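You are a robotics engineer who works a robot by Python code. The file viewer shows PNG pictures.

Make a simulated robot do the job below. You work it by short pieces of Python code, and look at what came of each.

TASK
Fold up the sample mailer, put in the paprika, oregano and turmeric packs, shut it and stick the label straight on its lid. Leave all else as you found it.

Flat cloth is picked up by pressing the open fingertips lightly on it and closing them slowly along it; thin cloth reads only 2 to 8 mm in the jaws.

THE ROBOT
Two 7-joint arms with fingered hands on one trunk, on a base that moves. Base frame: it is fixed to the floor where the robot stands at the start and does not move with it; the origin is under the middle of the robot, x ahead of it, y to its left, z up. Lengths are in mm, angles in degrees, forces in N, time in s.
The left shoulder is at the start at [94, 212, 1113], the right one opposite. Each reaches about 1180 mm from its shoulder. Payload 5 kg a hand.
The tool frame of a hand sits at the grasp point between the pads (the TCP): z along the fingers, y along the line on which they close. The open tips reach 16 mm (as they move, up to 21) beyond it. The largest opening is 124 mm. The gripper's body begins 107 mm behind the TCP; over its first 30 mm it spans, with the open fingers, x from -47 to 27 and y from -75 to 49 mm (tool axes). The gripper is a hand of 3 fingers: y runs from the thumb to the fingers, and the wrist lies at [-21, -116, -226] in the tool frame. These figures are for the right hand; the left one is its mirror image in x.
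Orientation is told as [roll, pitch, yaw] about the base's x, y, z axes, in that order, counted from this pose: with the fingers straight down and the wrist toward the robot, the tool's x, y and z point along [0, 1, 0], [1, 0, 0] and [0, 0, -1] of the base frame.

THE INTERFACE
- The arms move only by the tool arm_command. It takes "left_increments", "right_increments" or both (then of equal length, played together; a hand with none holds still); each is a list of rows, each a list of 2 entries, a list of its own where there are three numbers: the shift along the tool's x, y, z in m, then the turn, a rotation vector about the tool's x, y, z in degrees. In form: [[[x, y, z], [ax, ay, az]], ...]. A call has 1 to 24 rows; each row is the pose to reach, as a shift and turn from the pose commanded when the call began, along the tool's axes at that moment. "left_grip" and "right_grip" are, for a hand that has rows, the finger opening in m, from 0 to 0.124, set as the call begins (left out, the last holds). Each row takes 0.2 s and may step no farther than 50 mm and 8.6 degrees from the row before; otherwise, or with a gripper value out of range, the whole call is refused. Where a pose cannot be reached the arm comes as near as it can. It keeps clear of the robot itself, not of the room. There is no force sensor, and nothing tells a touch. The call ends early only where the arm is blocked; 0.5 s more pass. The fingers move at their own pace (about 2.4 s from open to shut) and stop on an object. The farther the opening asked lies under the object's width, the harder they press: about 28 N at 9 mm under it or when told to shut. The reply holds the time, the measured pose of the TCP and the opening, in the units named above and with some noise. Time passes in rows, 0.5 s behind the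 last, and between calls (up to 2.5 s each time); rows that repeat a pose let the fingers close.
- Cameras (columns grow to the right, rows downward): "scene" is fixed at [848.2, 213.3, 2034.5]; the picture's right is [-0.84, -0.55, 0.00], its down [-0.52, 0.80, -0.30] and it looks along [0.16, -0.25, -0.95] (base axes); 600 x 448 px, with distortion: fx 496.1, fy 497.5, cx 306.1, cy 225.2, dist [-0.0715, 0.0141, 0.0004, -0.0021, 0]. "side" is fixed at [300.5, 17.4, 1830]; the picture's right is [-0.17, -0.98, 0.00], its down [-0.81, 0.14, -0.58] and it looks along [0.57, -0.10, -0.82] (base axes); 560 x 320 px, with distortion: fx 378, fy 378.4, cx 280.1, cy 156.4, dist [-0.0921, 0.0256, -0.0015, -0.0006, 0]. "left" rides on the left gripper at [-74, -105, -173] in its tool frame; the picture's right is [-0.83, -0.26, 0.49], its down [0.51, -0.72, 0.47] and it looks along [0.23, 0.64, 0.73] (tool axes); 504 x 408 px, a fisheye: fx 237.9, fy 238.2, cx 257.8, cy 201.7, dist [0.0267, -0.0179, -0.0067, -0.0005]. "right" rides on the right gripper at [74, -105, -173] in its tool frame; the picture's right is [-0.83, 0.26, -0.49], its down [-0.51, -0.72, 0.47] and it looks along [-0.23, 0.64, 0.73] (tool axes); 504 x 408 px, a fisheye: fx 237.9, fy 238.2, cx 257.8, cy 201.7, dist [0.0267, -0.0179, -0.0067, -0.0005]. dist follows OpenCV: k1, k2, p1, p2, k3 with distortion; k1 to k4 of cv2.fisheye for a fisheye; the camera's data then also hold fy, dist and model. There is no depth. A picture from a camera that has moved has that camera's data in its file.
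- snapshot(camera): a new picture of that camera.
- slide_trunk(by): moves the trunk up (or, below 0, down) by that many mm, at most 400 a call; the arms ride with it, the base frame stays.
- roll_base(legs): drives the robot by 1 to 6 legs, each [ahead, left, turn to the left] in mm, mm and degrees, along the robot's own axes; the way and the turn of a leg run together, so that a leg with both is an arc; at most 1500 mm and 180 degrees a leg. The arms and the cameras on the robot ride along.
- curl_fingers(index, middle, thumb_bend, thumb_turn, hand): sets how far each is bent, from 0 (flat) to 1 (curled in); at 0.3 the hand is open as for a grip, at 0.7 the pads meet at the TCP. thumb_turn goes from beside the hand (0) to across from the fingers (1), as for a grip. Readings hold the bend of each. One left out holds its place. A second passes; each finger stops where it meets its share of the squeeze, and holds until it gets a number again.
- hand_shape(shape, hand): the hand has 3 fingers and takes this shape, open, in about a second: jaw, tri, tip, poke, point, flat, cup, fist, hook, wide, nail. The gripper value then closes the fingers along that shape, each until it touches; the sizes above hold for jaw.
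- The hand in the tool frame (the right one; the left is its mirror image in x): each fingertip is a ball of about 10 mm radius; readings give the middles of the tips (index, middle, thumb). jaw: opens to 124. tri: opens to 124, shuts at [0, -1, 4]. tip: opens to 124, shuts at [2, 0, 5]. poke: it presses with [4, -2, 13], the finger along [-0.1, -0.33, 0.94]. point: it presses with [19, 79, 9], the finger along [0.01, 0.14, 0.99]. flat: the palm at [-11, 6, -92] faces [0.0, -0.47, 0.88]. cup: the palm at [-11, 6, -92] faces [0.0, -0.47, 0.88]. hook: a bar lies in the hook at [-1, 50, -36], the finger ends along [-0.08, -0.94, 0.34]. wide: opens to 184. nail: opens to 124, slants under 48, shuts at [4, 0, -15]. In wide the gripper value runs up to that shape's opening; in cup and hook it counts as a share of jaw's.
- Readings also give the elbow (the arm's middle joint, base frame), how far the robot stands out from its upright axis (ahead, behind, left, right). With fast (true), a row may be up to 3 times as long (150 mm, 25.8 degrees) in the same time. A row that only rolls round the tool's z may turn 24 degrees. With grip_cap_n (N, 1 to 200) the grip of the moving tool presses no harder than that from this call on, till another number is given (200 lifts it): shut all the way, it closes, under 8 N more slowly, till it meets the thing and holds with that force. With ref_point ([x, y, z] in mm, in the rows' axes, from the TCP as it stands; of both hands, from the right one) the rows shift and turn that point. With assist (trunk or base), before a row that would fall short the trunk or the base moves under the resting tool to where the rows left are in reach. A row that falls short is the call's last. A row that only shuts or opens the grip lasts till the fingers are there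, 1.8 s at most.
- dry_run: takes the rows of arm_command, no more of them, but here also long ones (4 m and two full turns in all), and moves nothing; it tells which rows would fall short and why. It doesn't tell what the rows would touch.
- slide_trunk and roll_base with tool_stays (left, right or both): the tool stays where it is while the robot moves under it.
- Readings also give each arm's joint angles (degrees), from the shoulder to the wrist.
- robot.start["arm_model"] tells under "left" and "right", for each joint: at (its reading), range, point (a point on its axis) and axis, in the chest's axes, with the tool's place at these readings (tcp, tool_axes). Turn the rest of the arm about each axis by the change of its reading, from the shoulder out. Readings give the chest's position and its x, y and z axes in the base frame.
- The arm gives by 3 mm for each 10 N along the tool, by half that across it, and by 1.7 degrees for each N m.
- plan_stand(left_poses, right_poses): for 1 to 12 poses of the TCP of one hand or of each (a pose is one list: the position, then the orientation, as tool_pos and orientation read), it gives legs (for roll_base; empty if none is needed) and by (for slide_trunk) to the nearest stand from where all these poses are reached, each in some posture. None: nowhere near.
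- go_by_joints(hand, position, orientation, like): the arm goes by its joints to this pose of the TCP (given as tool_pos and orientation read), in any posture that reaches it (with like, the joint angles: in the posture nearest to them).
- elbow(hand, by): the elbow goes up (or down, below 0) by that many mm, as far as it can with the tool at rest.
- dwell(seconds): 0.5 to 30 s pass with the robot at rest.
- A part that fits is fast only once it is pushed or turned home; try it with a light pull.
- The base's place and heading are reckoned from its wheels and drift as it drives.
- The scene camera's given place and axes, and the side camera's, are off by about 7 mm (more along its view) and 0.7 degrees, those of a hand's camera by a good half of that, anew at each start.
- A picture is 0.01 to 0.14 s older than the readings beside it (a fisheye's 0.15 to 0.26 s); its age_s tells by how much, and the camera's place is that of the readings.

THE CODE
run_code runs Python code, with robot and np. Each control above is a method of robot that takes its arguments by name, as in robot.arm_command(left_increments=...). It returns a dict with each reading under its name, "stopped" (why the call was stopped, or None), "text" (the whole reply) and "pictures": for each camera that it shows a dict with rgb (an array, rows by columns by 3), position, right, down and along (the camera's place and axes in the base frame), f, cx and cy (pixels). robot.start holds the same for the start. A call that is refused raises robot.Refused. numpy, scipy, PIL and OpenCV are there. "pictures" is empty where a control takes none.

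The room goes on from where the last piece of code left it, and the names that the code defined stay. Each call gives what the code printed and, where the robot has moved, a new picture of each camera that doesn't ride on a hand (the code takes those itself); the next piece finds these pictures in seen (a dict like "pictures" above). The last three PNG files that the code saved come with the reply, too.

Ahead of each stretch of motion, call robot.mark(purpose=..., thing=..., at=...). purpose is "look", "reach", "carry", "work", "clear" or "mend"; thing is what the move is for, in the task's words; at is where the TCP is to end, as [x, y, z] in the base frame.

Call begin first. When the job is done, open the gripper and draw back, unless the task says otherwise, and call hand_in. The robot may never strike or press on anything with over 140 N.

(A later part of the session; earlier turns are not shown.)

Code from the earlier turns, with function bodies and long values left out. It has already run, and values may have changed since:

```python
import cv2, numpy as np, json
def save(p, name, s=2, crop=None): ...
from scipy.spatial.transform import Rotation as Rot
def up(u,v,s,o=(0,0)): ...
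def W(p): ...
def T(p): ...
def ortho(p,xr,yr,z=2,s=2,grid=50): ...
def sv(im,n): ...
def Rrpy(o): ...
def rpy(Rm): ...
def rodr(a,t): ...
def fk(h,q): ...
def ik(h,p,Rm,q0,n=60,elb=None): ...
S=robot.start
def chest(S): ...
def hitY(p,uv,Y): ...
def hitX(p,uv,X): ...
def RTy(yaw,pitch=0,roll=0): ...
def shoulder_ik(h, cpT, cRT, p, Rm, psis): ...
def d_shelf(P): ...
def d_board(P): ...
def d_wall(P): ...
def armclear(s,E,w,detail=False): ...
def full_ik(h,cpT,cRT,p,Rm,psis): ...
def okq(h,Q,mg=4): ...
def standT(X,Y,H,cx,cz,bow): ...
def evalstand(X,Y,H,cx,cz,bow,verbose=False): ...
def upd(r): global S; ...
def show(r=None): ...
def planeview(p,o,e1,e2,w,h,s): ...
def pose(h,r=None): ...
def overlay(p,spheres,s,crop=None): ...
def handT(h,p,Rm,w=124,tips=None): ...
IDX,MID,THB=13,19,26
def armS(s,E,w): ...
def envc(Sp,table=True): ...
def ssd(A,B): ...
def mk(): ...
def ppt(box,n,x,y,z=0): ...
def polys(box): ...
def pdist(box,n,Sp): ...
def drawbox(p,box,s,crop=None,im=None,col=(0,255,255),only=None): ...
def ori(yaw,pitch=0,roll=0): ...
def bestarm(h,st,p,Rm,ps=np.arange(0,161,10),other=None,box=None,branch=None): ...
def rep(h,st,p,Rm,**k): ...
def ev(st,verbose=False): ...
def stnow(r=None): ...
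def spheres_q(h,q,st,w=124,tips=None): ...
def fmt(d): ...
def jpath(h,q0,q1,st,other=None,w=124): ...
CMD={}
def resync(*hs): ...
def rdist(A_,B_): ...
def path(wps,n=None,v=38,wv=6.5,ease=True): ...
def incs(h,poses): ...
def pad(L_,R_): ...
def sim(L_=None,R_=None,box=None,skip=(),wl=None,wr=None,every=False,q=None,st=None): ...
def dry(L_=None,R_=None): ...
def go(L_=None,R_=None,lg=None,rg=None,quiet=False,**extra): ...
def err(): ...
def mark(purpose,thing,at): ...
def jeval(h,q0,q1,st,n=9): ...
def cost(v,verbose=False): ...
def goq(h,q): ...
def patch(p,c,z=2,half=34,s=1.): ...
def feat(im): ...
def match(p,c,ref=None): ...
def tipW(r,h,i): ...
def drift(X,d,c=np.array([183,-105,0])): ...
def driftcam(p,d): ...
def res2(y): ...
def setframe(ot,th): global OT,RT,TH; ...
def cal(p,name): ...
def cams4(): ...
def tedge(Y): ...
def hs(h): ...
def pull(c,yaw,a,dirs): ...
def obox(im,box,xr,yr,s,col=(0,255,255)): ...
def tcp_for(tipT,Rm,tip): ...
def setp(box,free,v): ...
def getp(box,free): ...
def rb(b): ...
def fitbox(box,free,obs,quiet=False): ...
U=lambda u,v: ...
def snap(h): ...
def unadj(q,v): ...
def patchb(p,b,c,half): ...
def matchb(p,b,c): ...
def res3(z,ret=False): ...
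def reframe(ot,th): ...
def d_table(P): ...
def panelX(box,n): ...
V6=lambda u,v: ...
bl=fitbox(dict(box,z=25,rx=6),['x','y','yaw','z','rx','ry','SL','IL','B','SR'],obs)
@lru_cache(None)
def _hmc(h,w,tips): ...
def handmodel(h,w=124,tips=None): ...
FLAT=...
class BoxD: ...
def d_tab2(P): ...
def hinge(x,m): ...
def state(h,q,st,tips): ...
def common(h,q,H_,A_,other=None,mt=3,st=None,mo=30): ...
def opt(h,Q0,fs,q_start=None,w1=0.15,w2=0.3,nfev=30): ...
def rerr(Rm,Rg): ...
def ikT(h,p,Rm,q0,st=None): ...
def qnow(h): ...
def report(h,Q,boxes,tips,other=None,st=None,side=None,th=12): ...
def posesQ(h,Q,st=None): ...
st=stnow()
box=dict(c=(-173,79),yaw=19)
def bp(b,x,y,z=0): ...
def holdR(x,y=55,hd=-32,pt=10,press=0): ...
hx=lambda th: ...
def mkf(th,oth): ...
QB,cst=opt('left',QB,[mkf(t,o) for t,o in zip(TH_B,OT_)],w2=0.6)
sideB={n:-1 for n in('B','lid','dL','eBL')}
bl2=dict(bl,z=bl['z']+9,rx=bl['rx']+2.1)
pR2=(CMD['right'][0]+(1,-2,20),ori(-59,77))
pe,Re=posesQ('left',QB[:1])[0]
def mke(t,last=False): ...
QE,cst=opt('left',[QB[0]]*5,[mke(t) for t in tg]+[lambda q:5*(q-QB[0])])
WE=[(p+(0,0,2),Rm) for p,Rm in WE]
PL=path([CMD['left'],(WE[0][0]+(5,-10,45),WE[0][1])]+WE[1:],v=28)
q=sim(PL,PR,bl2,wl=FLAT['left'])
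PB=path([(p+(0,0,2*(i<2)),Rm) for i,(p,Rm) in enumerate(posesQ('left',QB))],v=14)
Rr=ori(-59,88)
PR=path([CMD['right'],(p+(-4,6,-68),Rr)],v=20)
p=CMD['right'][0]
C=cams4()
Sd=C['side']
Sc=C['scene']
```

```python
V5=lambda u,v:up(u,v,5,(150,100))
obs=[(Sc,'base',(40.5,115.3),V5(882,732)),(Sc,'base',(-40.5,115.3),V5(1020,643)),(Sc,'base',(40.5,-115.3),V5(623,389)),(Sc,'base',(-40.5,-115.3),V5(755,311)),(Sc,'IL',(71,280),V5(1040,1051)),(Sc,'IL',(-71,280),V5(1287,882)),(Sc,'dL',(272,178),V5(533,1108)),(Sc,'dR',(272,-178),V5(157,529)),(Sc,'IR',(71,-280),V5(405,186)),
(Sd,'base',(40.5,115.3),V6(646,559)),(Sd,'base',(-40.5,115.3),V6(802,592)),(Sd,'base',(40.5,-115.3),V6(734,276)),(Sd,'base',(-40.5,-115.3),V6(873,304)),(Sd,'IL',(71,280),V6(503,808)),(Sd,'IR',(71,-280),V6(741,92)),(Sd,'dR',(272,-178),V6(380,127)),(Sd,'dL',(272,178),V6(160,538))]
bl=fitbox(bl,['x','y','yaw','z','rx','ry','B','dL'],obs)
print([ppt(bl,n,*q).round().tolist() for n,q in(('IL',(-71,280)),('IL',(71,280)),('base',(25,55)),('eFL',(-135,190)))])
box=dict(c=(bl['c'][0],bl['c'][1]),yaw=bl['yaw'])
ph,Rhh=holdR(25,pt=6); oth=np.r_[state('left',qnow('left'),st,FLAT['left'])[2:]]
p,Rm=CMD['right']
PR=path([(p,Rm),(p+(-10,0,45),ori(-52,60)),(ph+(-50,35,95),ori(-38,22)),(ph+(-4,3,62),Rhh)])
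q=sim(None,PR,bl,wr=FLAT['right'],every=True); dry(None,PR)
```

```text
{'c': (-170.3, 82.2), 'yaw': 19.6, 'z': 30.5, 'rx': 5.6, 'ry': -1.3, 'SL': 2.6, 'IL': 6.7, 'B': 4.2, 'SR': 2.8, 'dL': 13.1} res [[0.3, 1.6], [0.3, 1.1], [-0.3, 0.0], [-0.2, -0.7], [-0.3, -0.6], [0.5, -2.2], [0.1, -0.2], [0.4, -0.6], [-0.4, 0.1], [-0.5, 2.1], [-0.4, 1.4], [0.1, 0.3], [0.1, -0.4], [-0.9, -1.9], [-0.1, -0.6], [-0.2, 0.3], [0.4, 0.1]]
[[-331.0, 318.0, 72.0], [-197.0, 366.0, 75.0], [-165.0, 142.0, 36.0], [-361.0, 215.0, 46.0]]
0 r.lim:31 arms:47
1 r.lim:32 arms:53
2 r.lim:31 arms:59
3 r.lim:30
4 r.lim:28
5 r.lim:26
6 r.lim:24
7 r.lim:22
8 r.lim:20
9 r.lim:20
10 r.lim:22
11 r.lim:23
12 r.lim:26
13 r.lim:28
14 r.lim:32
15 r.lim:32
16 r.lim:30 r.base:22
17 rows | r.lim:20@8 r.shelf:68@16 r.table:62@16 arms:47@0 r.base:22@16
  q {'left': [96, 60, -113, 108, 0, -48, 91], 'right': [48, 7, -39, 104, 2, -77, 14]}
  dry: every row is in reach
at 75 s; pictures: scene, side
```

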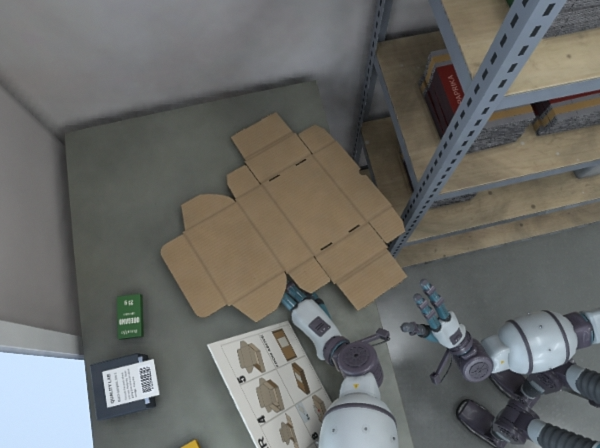

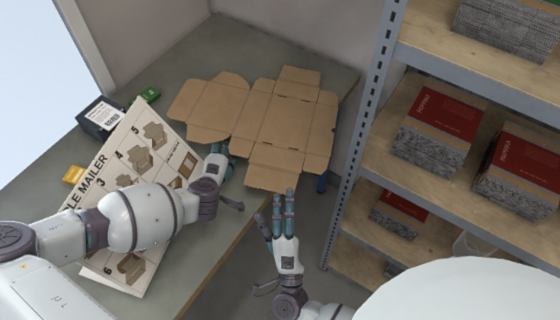

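```python
ph,Rhh=holdR(25,pt=6,press=4)
PR=path([(p,Rm),(p+(-10,0,45),ori(-52,60)),(ph+(-50,35,99),ori(-38,22)),(ph+(-4,3,60),Rhh)])+[(ph+(0,0,z_),Rhh) for z_ in(45,33,22,13,6,2,0)]
mark('reach','sample mailer',ph); go(None,PR)
C=cams4(); Sd=C['side']; Sc=C['scene']
sv(drawbox(Sc,dict(box,B=18),5,(150,100,430,340)),'a.png'); save(C['left'],'b.png',2); sv(drawbox(C['right'],dict(box,B=18),2.5),'c.png')
```

```text
t 80.8 stopped: None base [183.6, -105.3, -8.7]
left T [-65.6 334.5 -49.3] [ 10.9 -17.9 -63.6] w 0.0 flat q [  96   60 -113  108    0  -48   91] elb [-60. 842. 371.]
right T [-267.   197.1  -39.2] [ -9.9 -11.6 -30.7] w 119.2 flat q [ 49  13 -47  99   2 -68  24] elb [-821.  349.   52.]
  left meas-cmd [-0.7  1.6 -0.3] [ 0.  -0.   0.2] tips [[-16, 119, -30], [16, 132, -25], [-55, 68, -59]]
  right meas-cmd [ 2.3 -0.4  2.7] [-0.7 -1.3 -0.1] tips [[16, 120, -33], [-15, 132, -25], [51, 69, -57]]
at 81 s; pictures: scene, side, a.png, b.png, c.png
```

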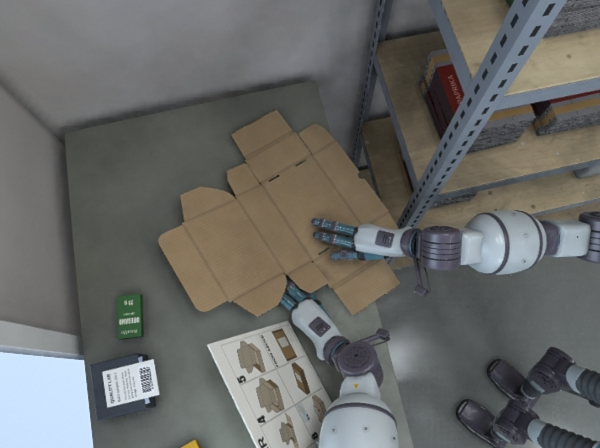

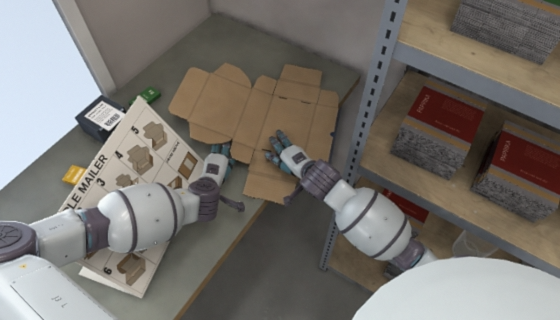

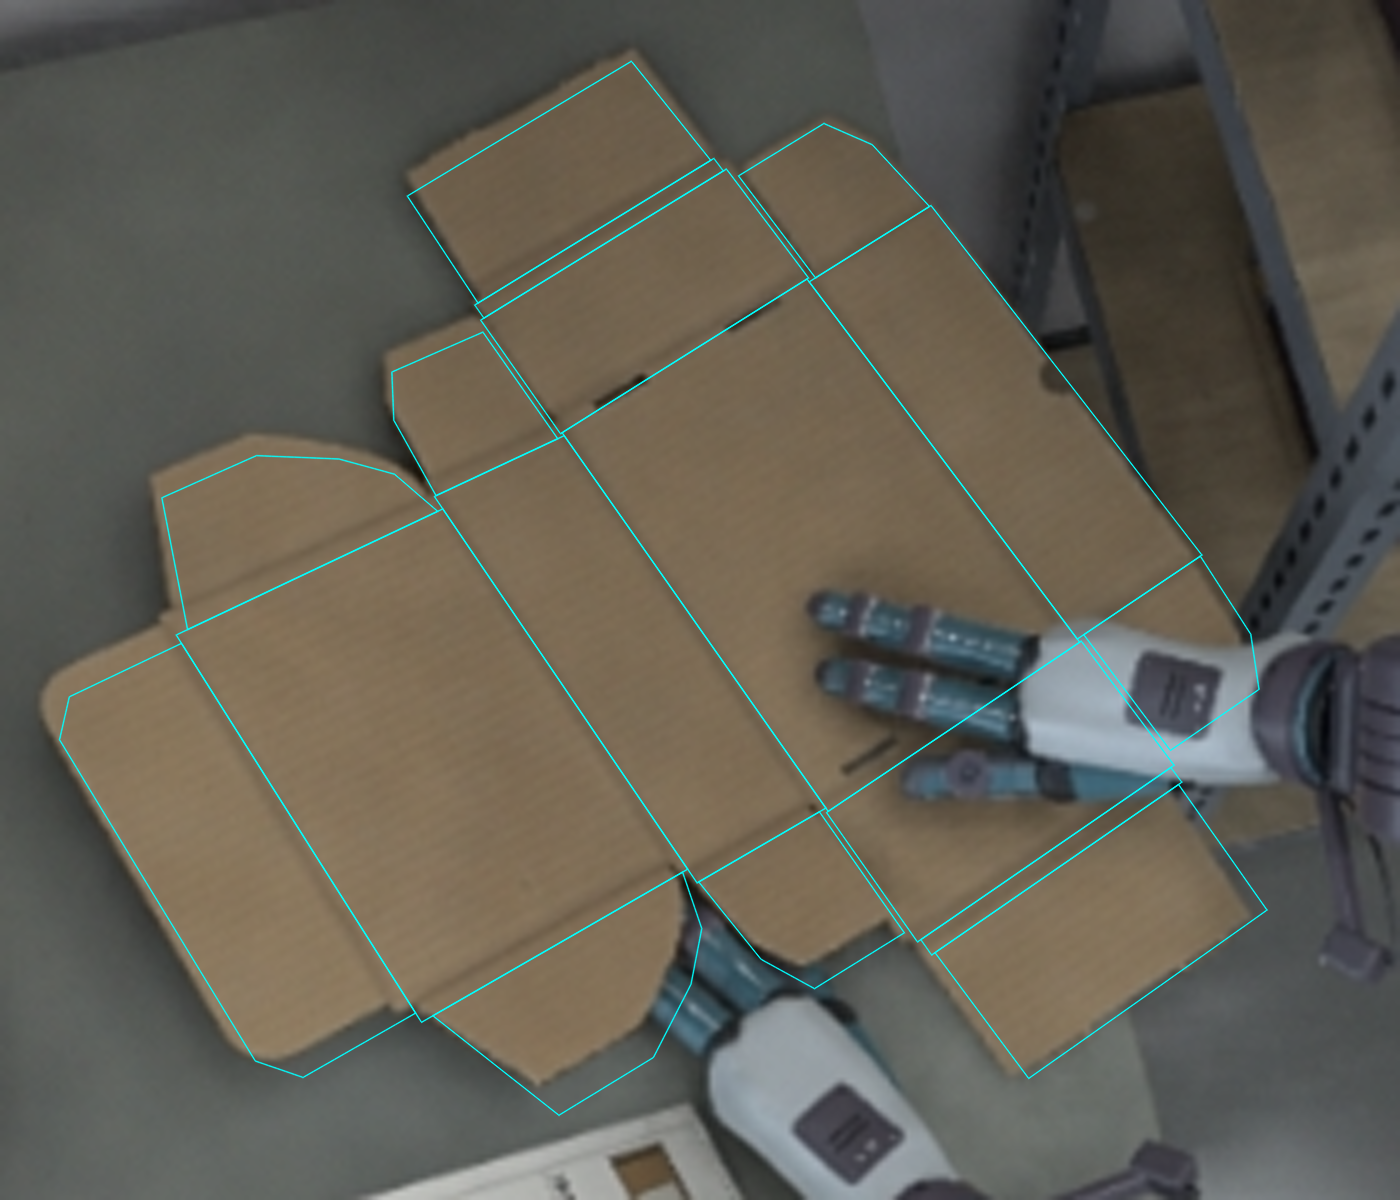

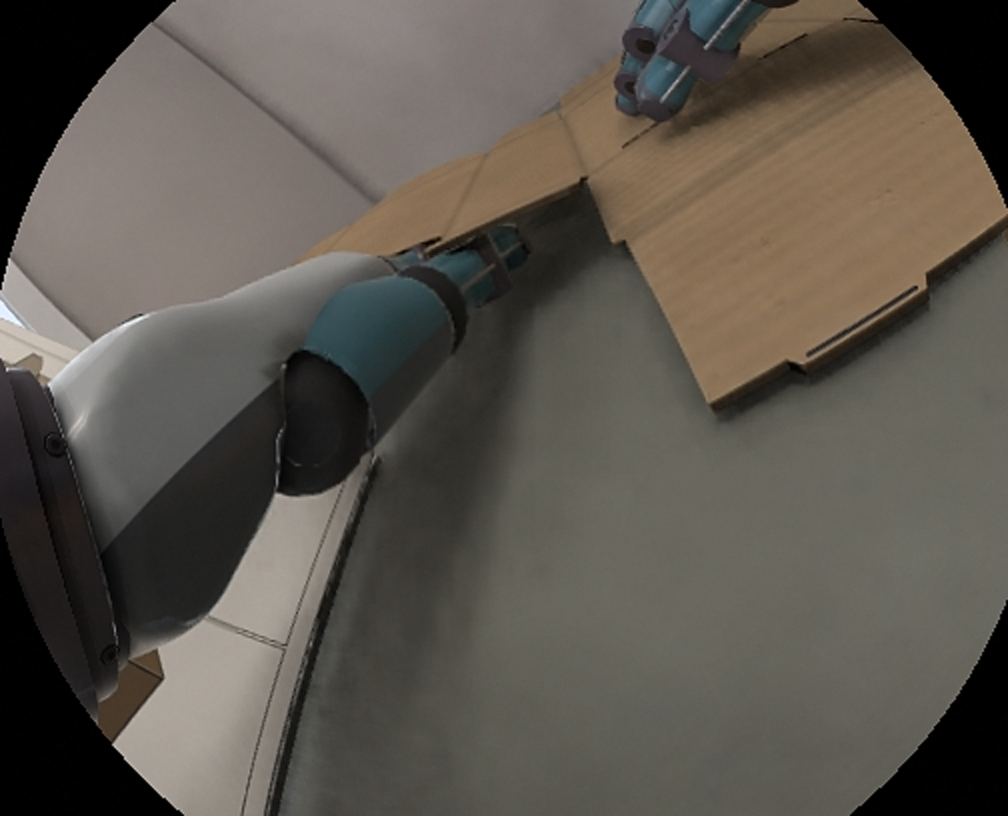

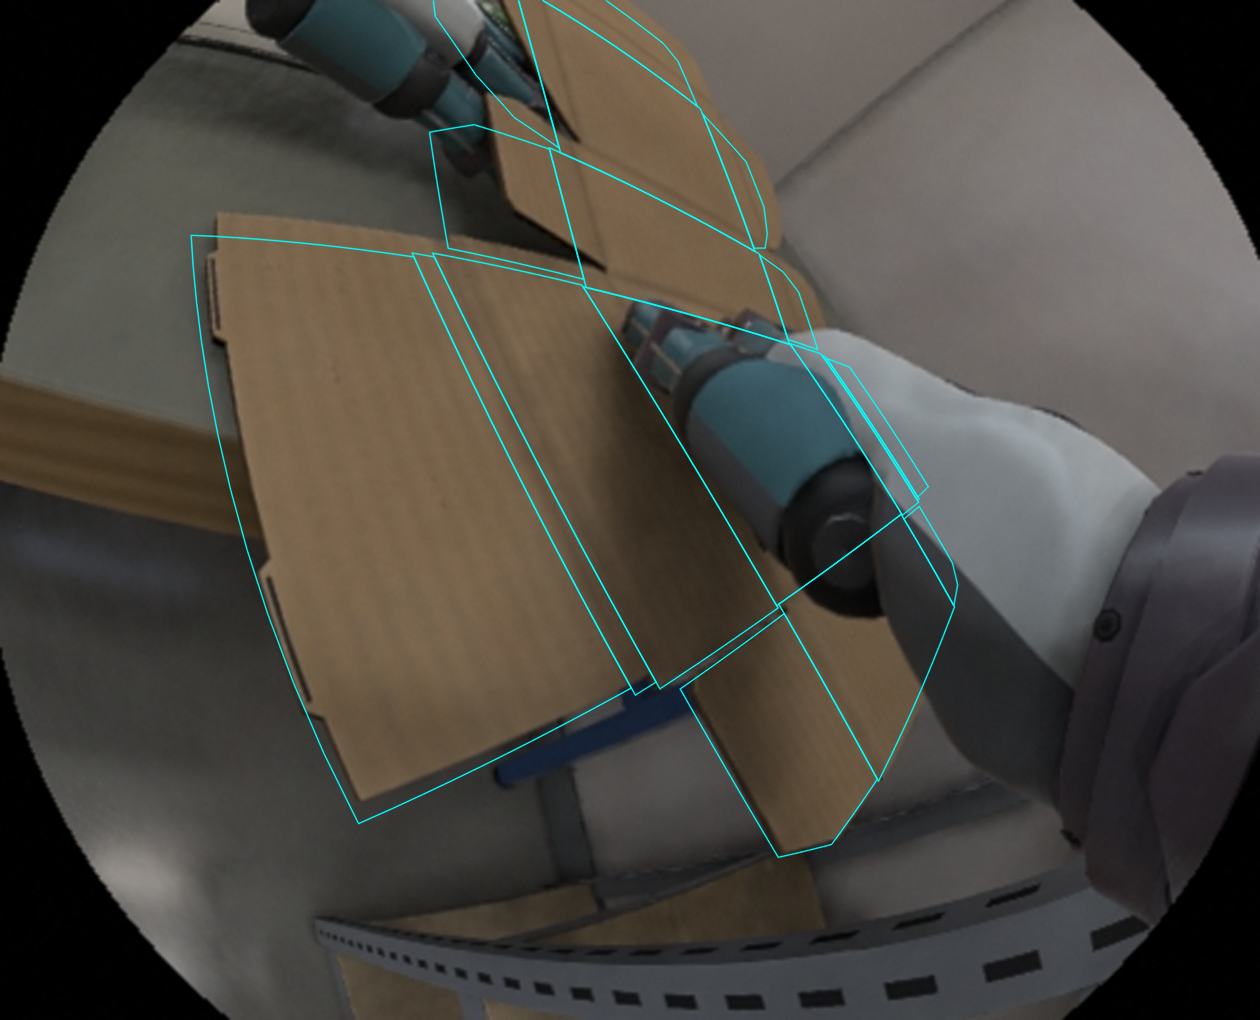

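```python
def tipsT(h): 
    p,Rm=pose(h); return p+np.array(S[h+'_fingertips'])@Rm.T
print(tipsT('right').round(1),tipsT('left').round(1))
Lc,Rc=C['left'],C['right']; U2=lambda u,v:up(u,v,2)
obs=[(Sc,'base',(40.5,115.3),V5(869,757)),(Sc,'base',(40.5,-115.3),V5(621,390)),(Sc,'base',(-40.5,-115.3),V5(752,315)),(Sc,'IL',(71,280),V5(1014,1076)),(Sc,'IL',(-71,280),V5(1256,917)),(Sc,'dL',(272,178),V5(538,1085)),(Sc,'dR',(272,-178),V5(150,479)),(Sc,'IR',(71,-280),V5(406,175)),(Sc,'IR',(-71,-280),V5(634,48)),(Sc,'lid',(302,110),V5(397,1012)),(Sc,'lid',(302,-110),V5(160,614)),(Sc,'B',(154,118),V5(686,883)),
(Rc,'IL',(71,280),U(218,212)),(Rc,'IL',(-71,280),U(360,800)),(Rc,'B',(78,118),U(606,270)),(Rc,'B',(154,112),U(580,143)),(Lc,'IL',(71,280),U2(711,405)),(Lc,'B',(78,118),U2(584,178))]
bl=fitbox(dict(box,B=18),['x','y','yaw','z','rx','ry','B','lid','dL'],obs)
```

```text
[[-160.6  158.7   14.4]
 [-165.5  124.5   14. ]
 [-186.6  219.7   21.3]] [[ -37.9  231.1   12.6]
 [  -4.1  234.5   16.9]
 [-101.6  260.6   16.6]]
{'c': (-168.0, 78.1), 'yaw': 18.7, 'B': 18.1, 'z': 6.4, 'rx': -0.7, 'ry': -2.1, 'lid': -5.7, 'dL': 19.5} res [[0.4, -0.5], [-0.3, -0.5], [-0.0, -1.1], [-0.4, -0.6], [-0.8, -1.4], [0.4, -0.0], [0.3, -0.1], [-0.5, -0.3], [-0.4, -0.3], [1.1, -0.3], [0.7, 0.9], [-0.3, -2.9], [-2.2, 0.1], [-1.0, -5.5], [-2.8, 0.2], [-1.5, -1.5], [0.2, -2.0], [1.3, -0.3]]
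at 81 s; pictures: none, as the robot has not moved
```

```python
def retarget(poses,b0,b1):
    Rz=Rot.from_euler('z',b1['yaw']-b0['yaw'],degrees=True).as_matrix()
    return [(np.array([*b1['c'],0])+Rz@(p-np.array([*b0['c'],0])),Rz@Rm) for p,Rm in poses]
box=dict(c=(-168,78),yaw=18.7)
WB=retarget(posesQ('left',QB),dict(c=(-173,79),yaw=19),box)
PL=[CMD['left']]*2+path([CMD['left']]+WB[2:5],v=13)
p,Rm=CMD['right']; PR=[(p+(0,0,-d),Rm) for d in(4,8,11,12)]
sim(PL,PR); mark('work','sample mailer',PL[-1][0]); go(PL,PR)
print(tipsT('right').round(1))
C=cams4(); Sd=C['side']; Sc=C['scene']; b=dict(box,B=64)
sv(drawbox(Sc,b,5,(150,100,430,340)),'a.png'); sv(drawbox(C['left'],b,2.5),'b.png'); sv(drawbox(C['right'],b,2.5),'c.png')
```

```text
13 rows | l.lim:29@12 l.board:18@0 l.table:3@0 r.lim:36@3 r.shelf:58@0 r.table:-10@2 arms:75@0
  q {'left': [102, 58, -118, 108, -14, -57, 72], 'right': [49, 13, -48, 98, 3, -68, 24]}
t 84.1 stopped: None base [183.6, -105.3, -8.7]
left T [-14.4 307.3  24.9] [ 45.1 -19.6 -87.1] w 0.0 flat q [ 102   58 -118  108  -14  -57   71] elb [-60. 819. 392.]
right T [-268.7  196.9  -46.8] [ -9.4 -13.  -31.2] w 119.2 flat q [ 49  14 -48  99   1 -65  26] elb [-828.  355.   46.]
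  left meas-cmd [0.2 1.3 0.4] [ 0.2 -0.1  0.1] tips [[-17, 119, -30], [16, 132, -25], [-52, 70, -57]]
  right meas-cmd [ 0.6 -0.6  7.1] [-1.  -2.8 -0.5] tips [[16, 119, -31], [-15, 130, -24], [51, 69, -57]]
[[-163.5  158.2    7.4]
 [-171.3  124.9    7.9]
 [-189.8  219.2   15.6]]
at 84 s; pictures: scene, side, a.png, b.png, c.png
```

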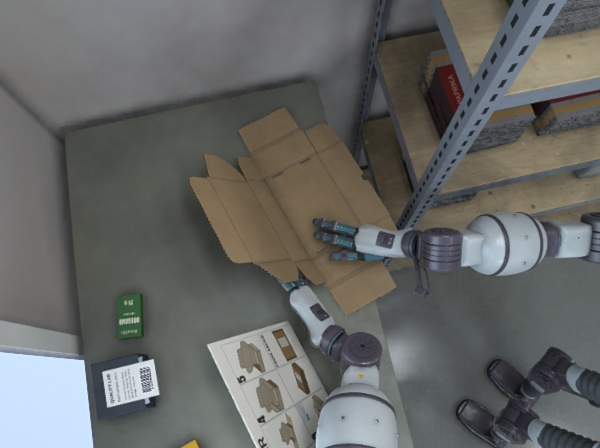

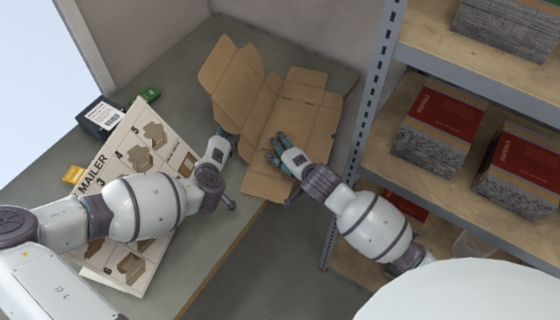

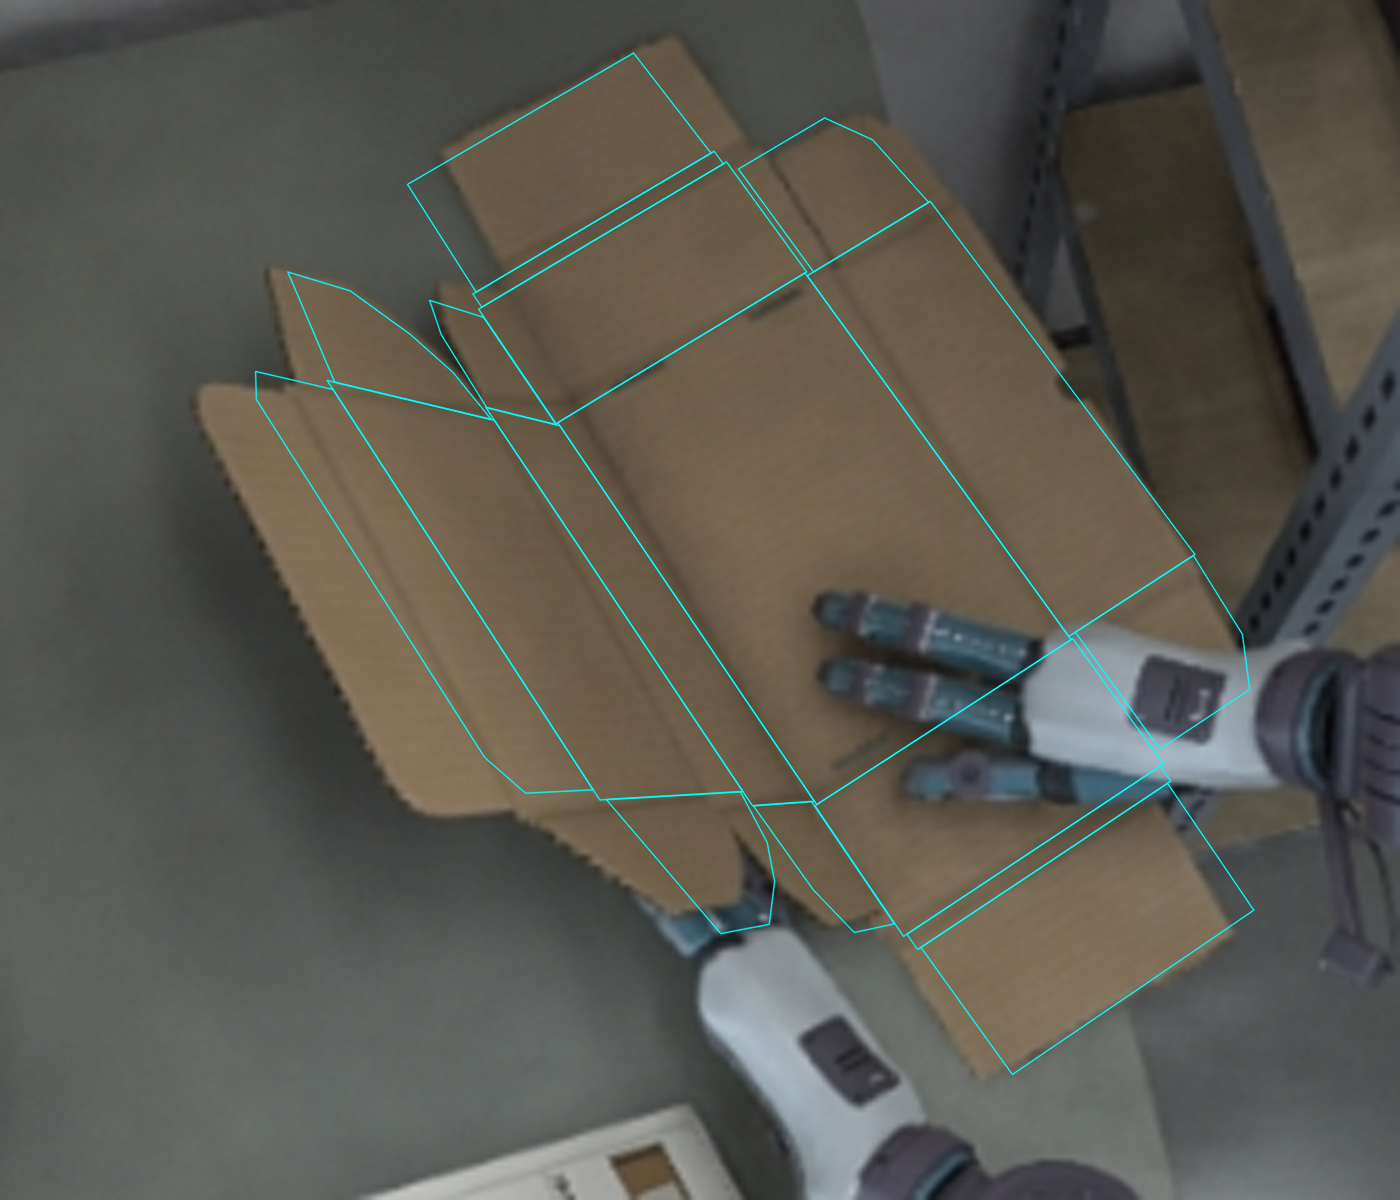

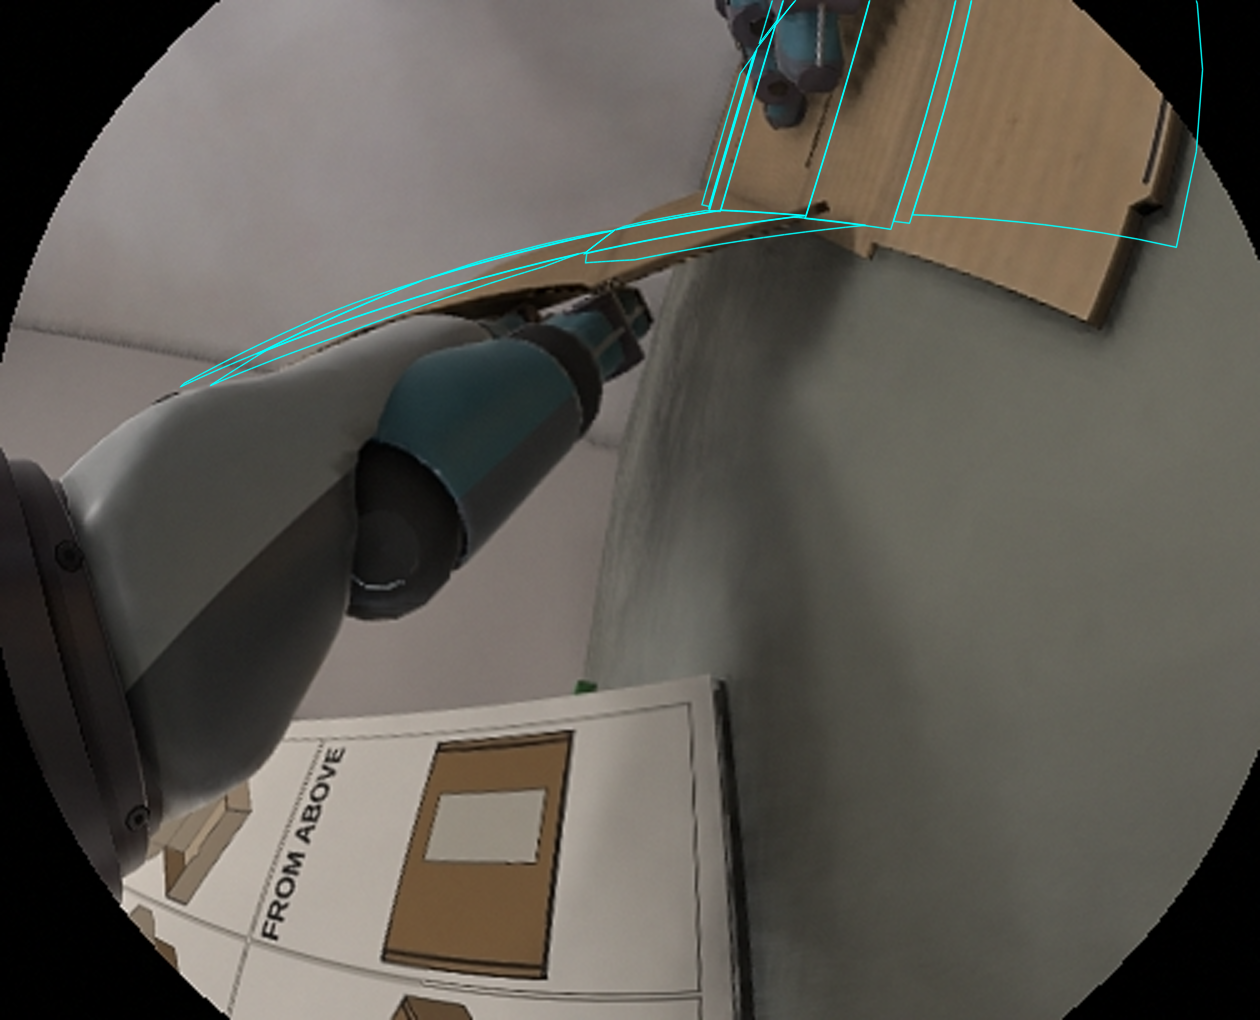

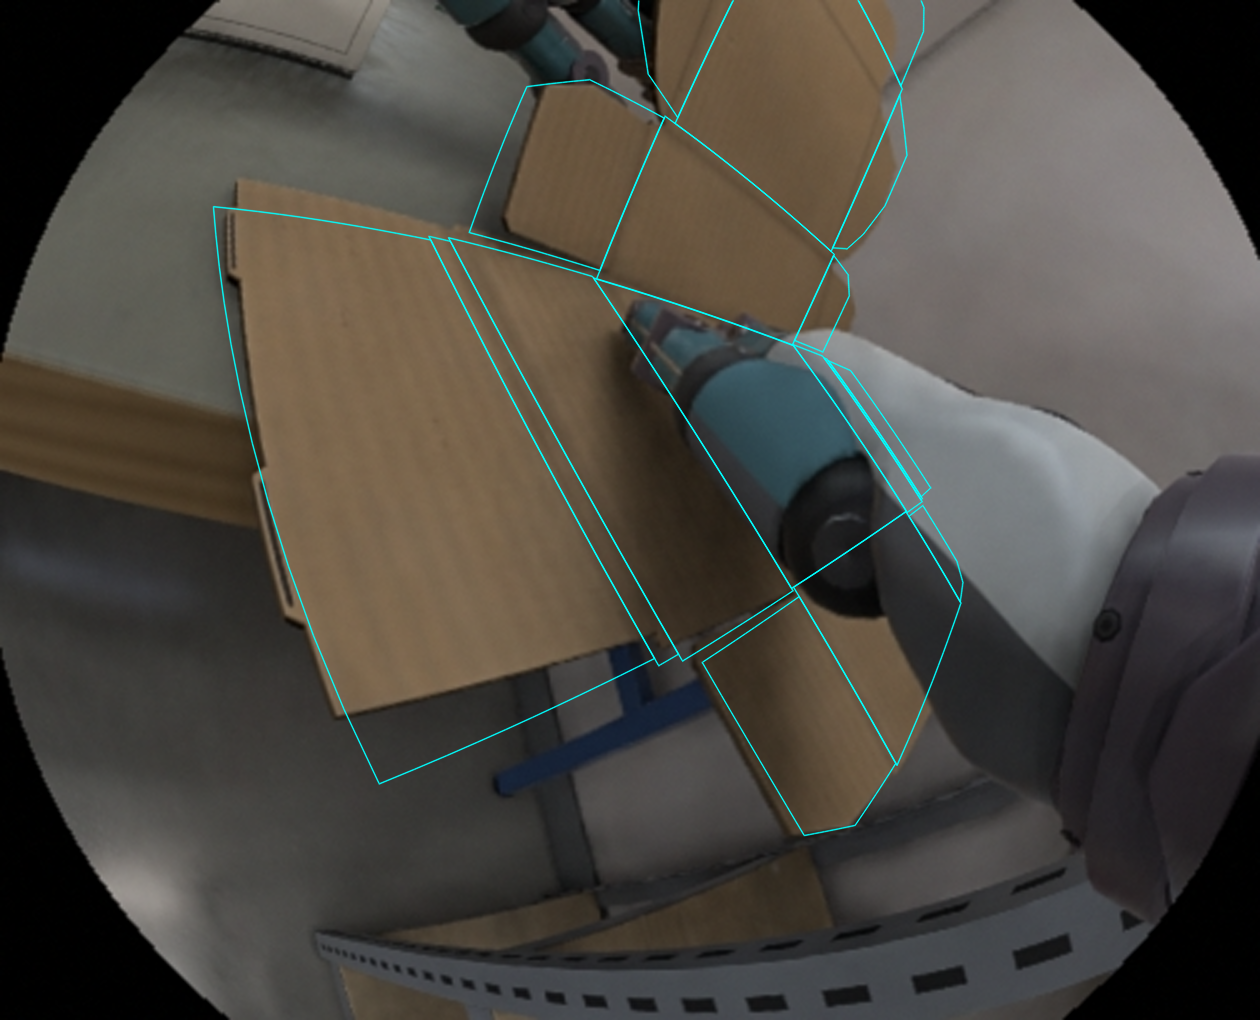

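```python
Lc,Rc=C['left'],C['right']
obs=[(Sc,'base',(40.5,115.3),V5(860,751)),(Sc,'base',(40.5,-115.3),V5(641,377)),(Sc,'base',(-40.5,-115.3),V5(776,304)),(Sc,'IL',(71,280),V5(980,1081)),(Sc,'IL',(-71,280),V5(1233,932)),(Sc,'dR',(272,-178),V5(268,267)),(Sc,'IR',(71,-280),V5(442,152)),(Sc,'IR',(-71,-280),V5(675,33)),(Sc,'lid',(302,110),V5(518,818)),(Sc,'lid',(302,-110),V5(287,390)),(Sc,'B',(154,118),V5(738,833)),(Sc,'eBR',(135,-190),V5(438,284)),(Sc,'dL',(272,178),V5(675,915)),
(Rc,'IL',(71,280),U(238,179)),(Rc,'IL',(-71,280),U(337,714)),(Rc,'B',(78,118),U(600,266)),(Rc,'B',(154,114),U(660,120)),(Rc,'eBL',(135,190),U(544,86)),(Lc,'IL',(71,280),U(1090,320))]
bl=fitbox(dict(box,B=55),['x','y','yaw','z','rx','ry','B','lid','dL','eBL'],obs)
report('left',[qnow('left')],bl,S['left_fingertips']); report('right',[qnow('right')],bl,S['right_fingertips'])
```

```text
{'c': (-172.7, 74.2), 'yaw': 15.0, 'B': 54.0, 'z': 2.0, 'rx': 0.3, 'ry': -0.5, 'lid': 1.6, 'dL': 18.8, 'eBL': 8.0} res [[0.5, -0.2], [-0.7, -0.8], [-0.4, -0.4], [0.4, -1.3], [0.4, -1.1], [-1.0, 0.4], [-0.5, 0.1], [-0.5, 0.7], [0.3, -0.8], [-0.5, -1.1], [-4.3, -5.8], [-0.1, -0.8], [-0.7, -0.4], [-0.6, -0.4], [-0.7, -0.7], [3.1, 2.2], [0.1, 0.5], [-0.1, -1.6], [1.1, -0.2]]
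0 idx [160  86  73] wr [108 381 150] [ 102   58 -118  108  -14  -57   71] board:31 table:36 | lid:-3#11 eBL:5#26 dL:-10#10
0 idx [32 79  8] wr [-162  273  148] [ 49  14 -48  99   1 -65  26] table:-2 | base:-5#13 SL:3#25
at 84 s; pictures: none, as the robot has not moved
```

```python
box=dict(c=bl['c'],yaw=bl['yaw']); oth=np.r_[state('right',qnow('right'),st,S['right_fingertips'])[2:]]
def mkf(th,oth):
    b=dict(box,B=th,lid=2,dL=15); bd=BoxD(b,['B','lid','eBL','dL','tuck','SL','IL','base']); side={n:-1 for n in('B','lid','dL','eBL')}
    def f(q):
        p,Rm,H_,A_=state('left',q,st,FLAT['left']); Sp=np.r_[H_,A_[8:]]; D=bd.d(Sp,side); Lc=bd.local(H_[[IDX,MID,THB],:3])[1]
        r=[3*(D[:2,8:20].min()+3)], hinge(D[:2,20:].min(0),4), hinge(D[:2,:8].min(0),10), 0.2*hinge(D[2:4].min(0),-6), hinge(D[4:].min(0),4), [0.6*(Lc[0,1]-87),0.6*(Lc[0,0]-184)], common('left',q,H_,A_,oth)
        return np.concatenate(r)
    return f
TH2=[66,78,90,100,110,120,130]
QB2,cst=opt('left',[QB[i] for i in(5,6,7,8,9,10,10)],[mkf(t,oth) for t in TH2],q_start=qnow('left'),w2=0.6); print(cst)
report('left',QB2,[dict(box,B=t,lid=2,dL=15) for t in TH2],FLAT['left'],oth,side=sideB)
WB=posesQ('left',QB2)
PL=path([CMD['left']]+WB[:5],v=13); sim(PL); dry(PL)
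go(PL); C1=cams4()
PL=path([CMD['left']]+WB[3:0:-1],v=18); go(PL); C=cams4()
b=dict(box,B=110,dL=15); sv(np.hstack([drawbox(C1['side'],b,4,(190,20,370,220)),drawbox(C['side'],dict(b,B=85),4,(190,20,370,220))]),'a.png')
sv(np.hstack([drawbox(C1['scene'],b,4,(220,90,400,330)),drawbox(C['scene'],dict(b,B=85),4,(220,90,400,330))]),'b.png')
sv(np.hstack([drawbox(C1['right'],b,2,(100,0,450,300)),drawbox(C['right'],dict(b,B=85),2,(100,0,450,300))]),'c.png')
```

```text
8.748493392858164
0 idx [143  89  91] wr [120 385 171] [ 106   60 -120  109  -16  -51   67] board:37 oth:89 | lid:-1#11 eBL:0#26 dL:-9#10
1 idx [118  89 103] wr [120 384 187] [ 109   60 -122  110  -17  -47   63] oth:81 | lid:-1#11 eBL:0#26 dL:-7#10
2 idx [ 91  89 110] wr [118 381 200] [ 112   60 -125  111  -17  -43   59] oth:69 | lid:-1#11 eBL:2#26 dL:-4#10
3 idx [ 68  89 110] wr [117 375 210] [ 115   59 -127  111  -18  -40   55] oth:60 | lid:-2#12 eBL:3#26 dL:-3#11
4 idx [ 46  89 105] wr [116 366 217] [ 117   57 -129  110  -19  -36   50] oth:48 | lid:-3#12 eBL:4#26 dL:-1#11
5 idx [28 89 98] wr [115 356 223] [ 120   56 -131  109  -20  -32   46] oth:35 | lid:-3#13 eBL:5#26 dL:0#12
6 idx [10 89 91] wr [112 342 230] [ 122   53 -134  108  -20  -28   42] oth:26 | lid:-3#13 eBL:8#26 dL:2#12
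11 rows | l.lim:21@10 l.board:33@0 l.table:42@0 arms:47@10
  q {'left': [115, 58, -126, 110, -18, -35, 48], 'right': [49, 14, -48, 99, 1, -65, 26]}
  dry: every row is in reach
t 86.9 stopped: None base [183.6, -105.3, -8.7]
left T [-59.8 256.8  95.2] [  59.5   -4.6 -120.3] w 0.0 flat q [ 113   59 -123  110  -17  -35   45] elb [-53. 827. 442.]
right T [-268.   195.5  -46.7] [ -9.5 -13.3 -31.1] w 0.0 flat q [ 49  14 -48  99   1 -65  26] elb [-828.  352.   48.]
  left meas-cmd [1.5 0.9 1.1] [-0.   0.1  0.3] tips [[-17, 119, -30], [16, 132, -25], [-52, 69, -58]]
  right meas-cmd [ 1.3 -2.   7.2] [-1.2 -3.  -0.4] tips [[16, 118, -30], [-15, 131, -23], [51, 69, -57]]
t 88.6 stopped: None base [183.6, -105.3, -8.7]
left T [-26.5 295.9  67.5] [  51.1  -15.2 -101.1] w 0.0 flat q [ 105   62 -117  110  -16  -46   60] elb [-56. 846. 410.]
right T [-268.1  195.7  -46.5] [ -9.4 -13.2 -31.1] w 0.0 flat q [ 49  14 -48  99   1 -65  26] elb [-826.  356.   52.]
  left meas-cmd [-0.3  1.6  2.4] [ 0.2 -0.2 -0. ] tips [[-17, 120, -31], [16, 132, -25], [-52, 69, -58]]
  right meas-cmd [ 1.1 -1.8  7.4] [-1.1 -3.  -0.4] tips [[16, 118, -30], [-15, 131, -25], [51, 69, -57]]
at 89 s; pictures: scene, side, a.png, b.png, c.png
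```

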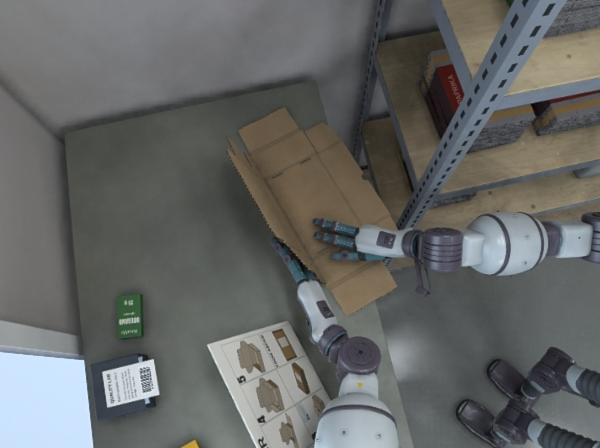

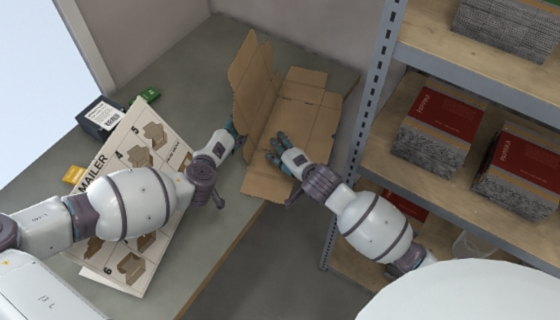

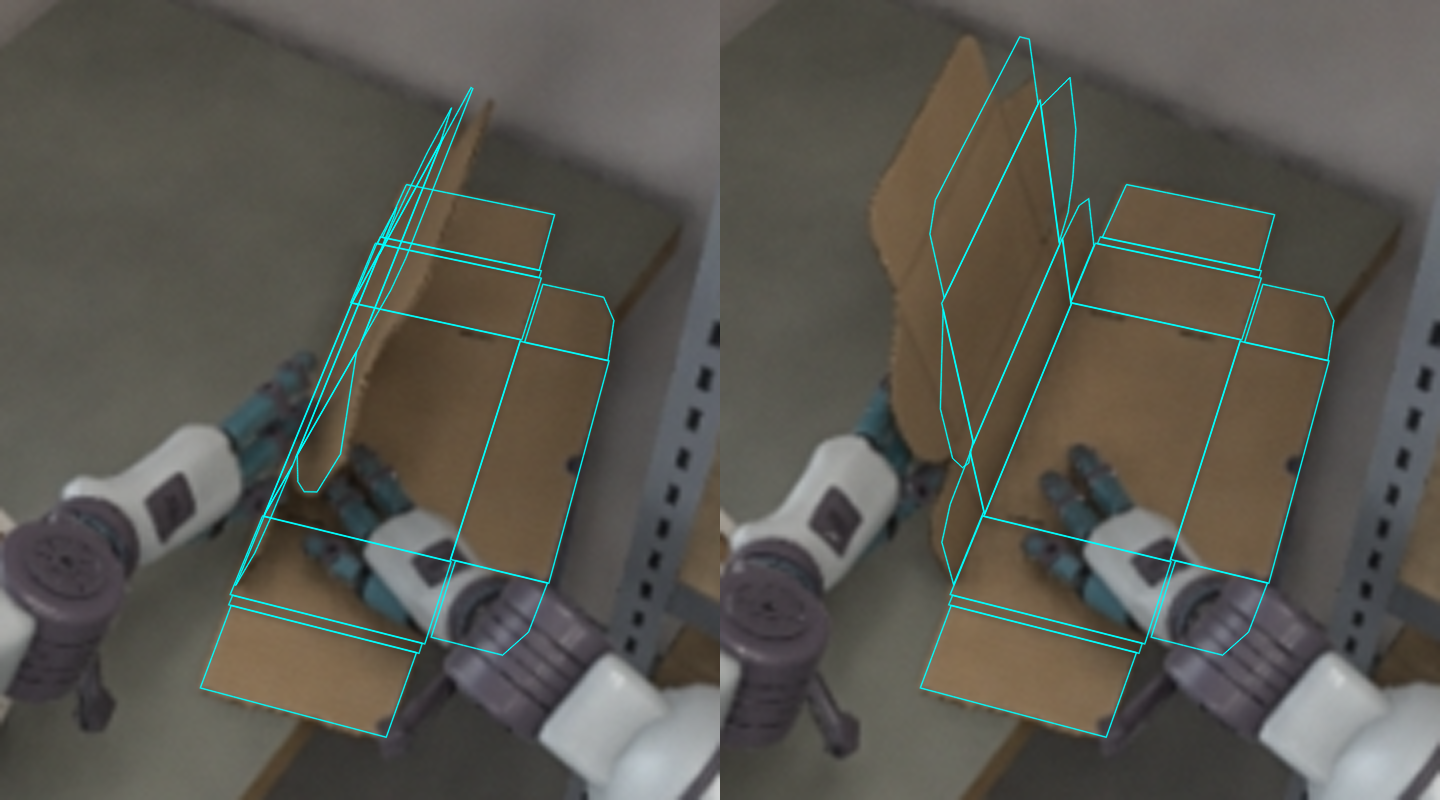

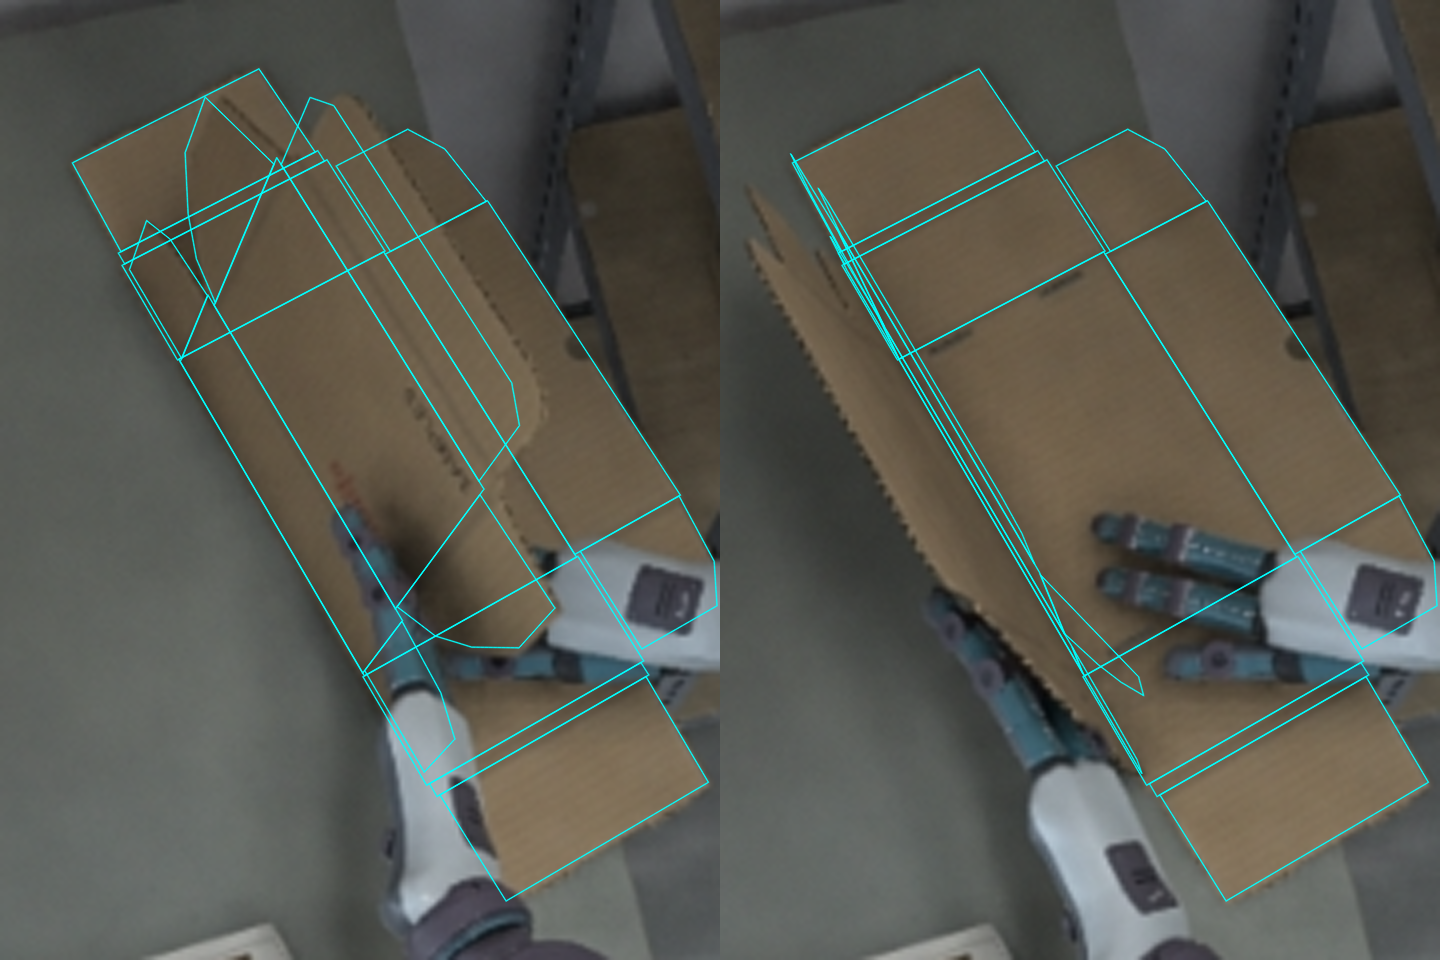

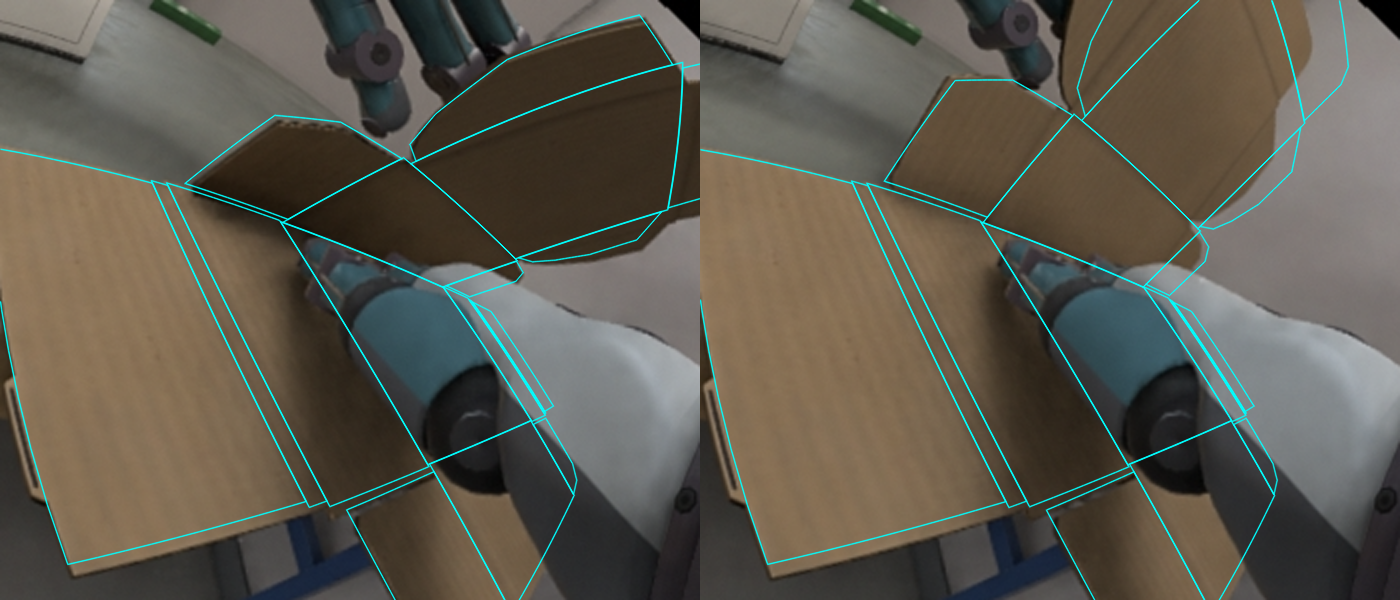

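```python
a=lambda u,v,o=0:up(u-o,v,4,(190,20)); s4=lambda u,v,o=0:up(u-o,v,4,(220,90)); r2_=lambda u,v,o=0:up(u-o,v,2,(100,0))
Sc,Sd,Rc=C['scene'],C['side'],C['right']
obs=[(Sc,'dR',(272,-178),s4(747,186,720)),(Sd,'dR',(272,-178),a(1031,80,720)),(Sd,'lid',(302,110),a(896,291,720)),(Sd,'lid',(302,-110),a(1000,99,720)),(Sd,'tuck',(370,-97),a(968,36,720)),(Sd,'tuck',(370,97),a(869,212,720)),(Rc,'eBL',(135,190),r2_(949,76,700)),(Rc,'B',(154,114),r2_(1074,115,700))]
b2=fitbox(dict(box,B=80,dL=10),['B','lid','tuck'],obs); report('left',[qnow('left')],b2,S['left_fingertips'],th=20)
Sc1,Sd1,Rc1=C1['scene'],C1['side'],C1['right']
obs=[(Sc1,'dR',(272,-178),s4(218,95)),(Sc1,'tuck',(370,97),s4(546,415)),(Sc1,'tuck',(370,-97),s4(345,93)),(Sc1,'lid',(302,110),s4(497,480)),(Sd1,'tuck',(370,-97),a(491,98)),(Rc1,'eBL',(135,190),r2_(275,117)),(Rc1,'B',(154,114),r2_(405,159)),(Rc1,'lid',(302,110),r2_(686,78))]
b1=fitbox(dict(box,B=110,dL=10),['B','lid','tuck'],obs)
sv(drawbox(C['left'],b2,4,(100,0,400,200)),'a.png'); sv(drawbox(Sd,b2,6,(190,20,370,220)),'b.png')
```

```text
{'c': (-172.7, 74.2), 'yaw': 15.0, 'B': 82.6, 'dL': 10.0, 'lid': -9.9, 'tuck': 4.9} res [[-0.2, -1.5], [1.1, -1.1], [-0.5, 1.9], [-0.9, -0.4], [-0.2, -1.0], [0.2, -0.7], [1.3, 0.8], [-0.4, -0.7]]
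0 idx [118  88 105] wr [120 385 189] [ 105   62 -117  110  -16  -46   60] board:40 | lid:-1#11 eBL:4#26 dL:-8#10
{'c': (-172.7, 74.2), 'yaw': 15.0, 'B': 110.1, 'dL': 10.0, 'lid': 3.5, 'tuck': 1.6} res [[-0.6, -0.5], [-1.1, -5.8], [0.4, -0.9], [0.0, 0.6], [0.3, -1.0], [-0.5, -1.2], [0.7, 0.6], [2.9, -0.4]]
at 89 s; pictures: a.png, b.png
```

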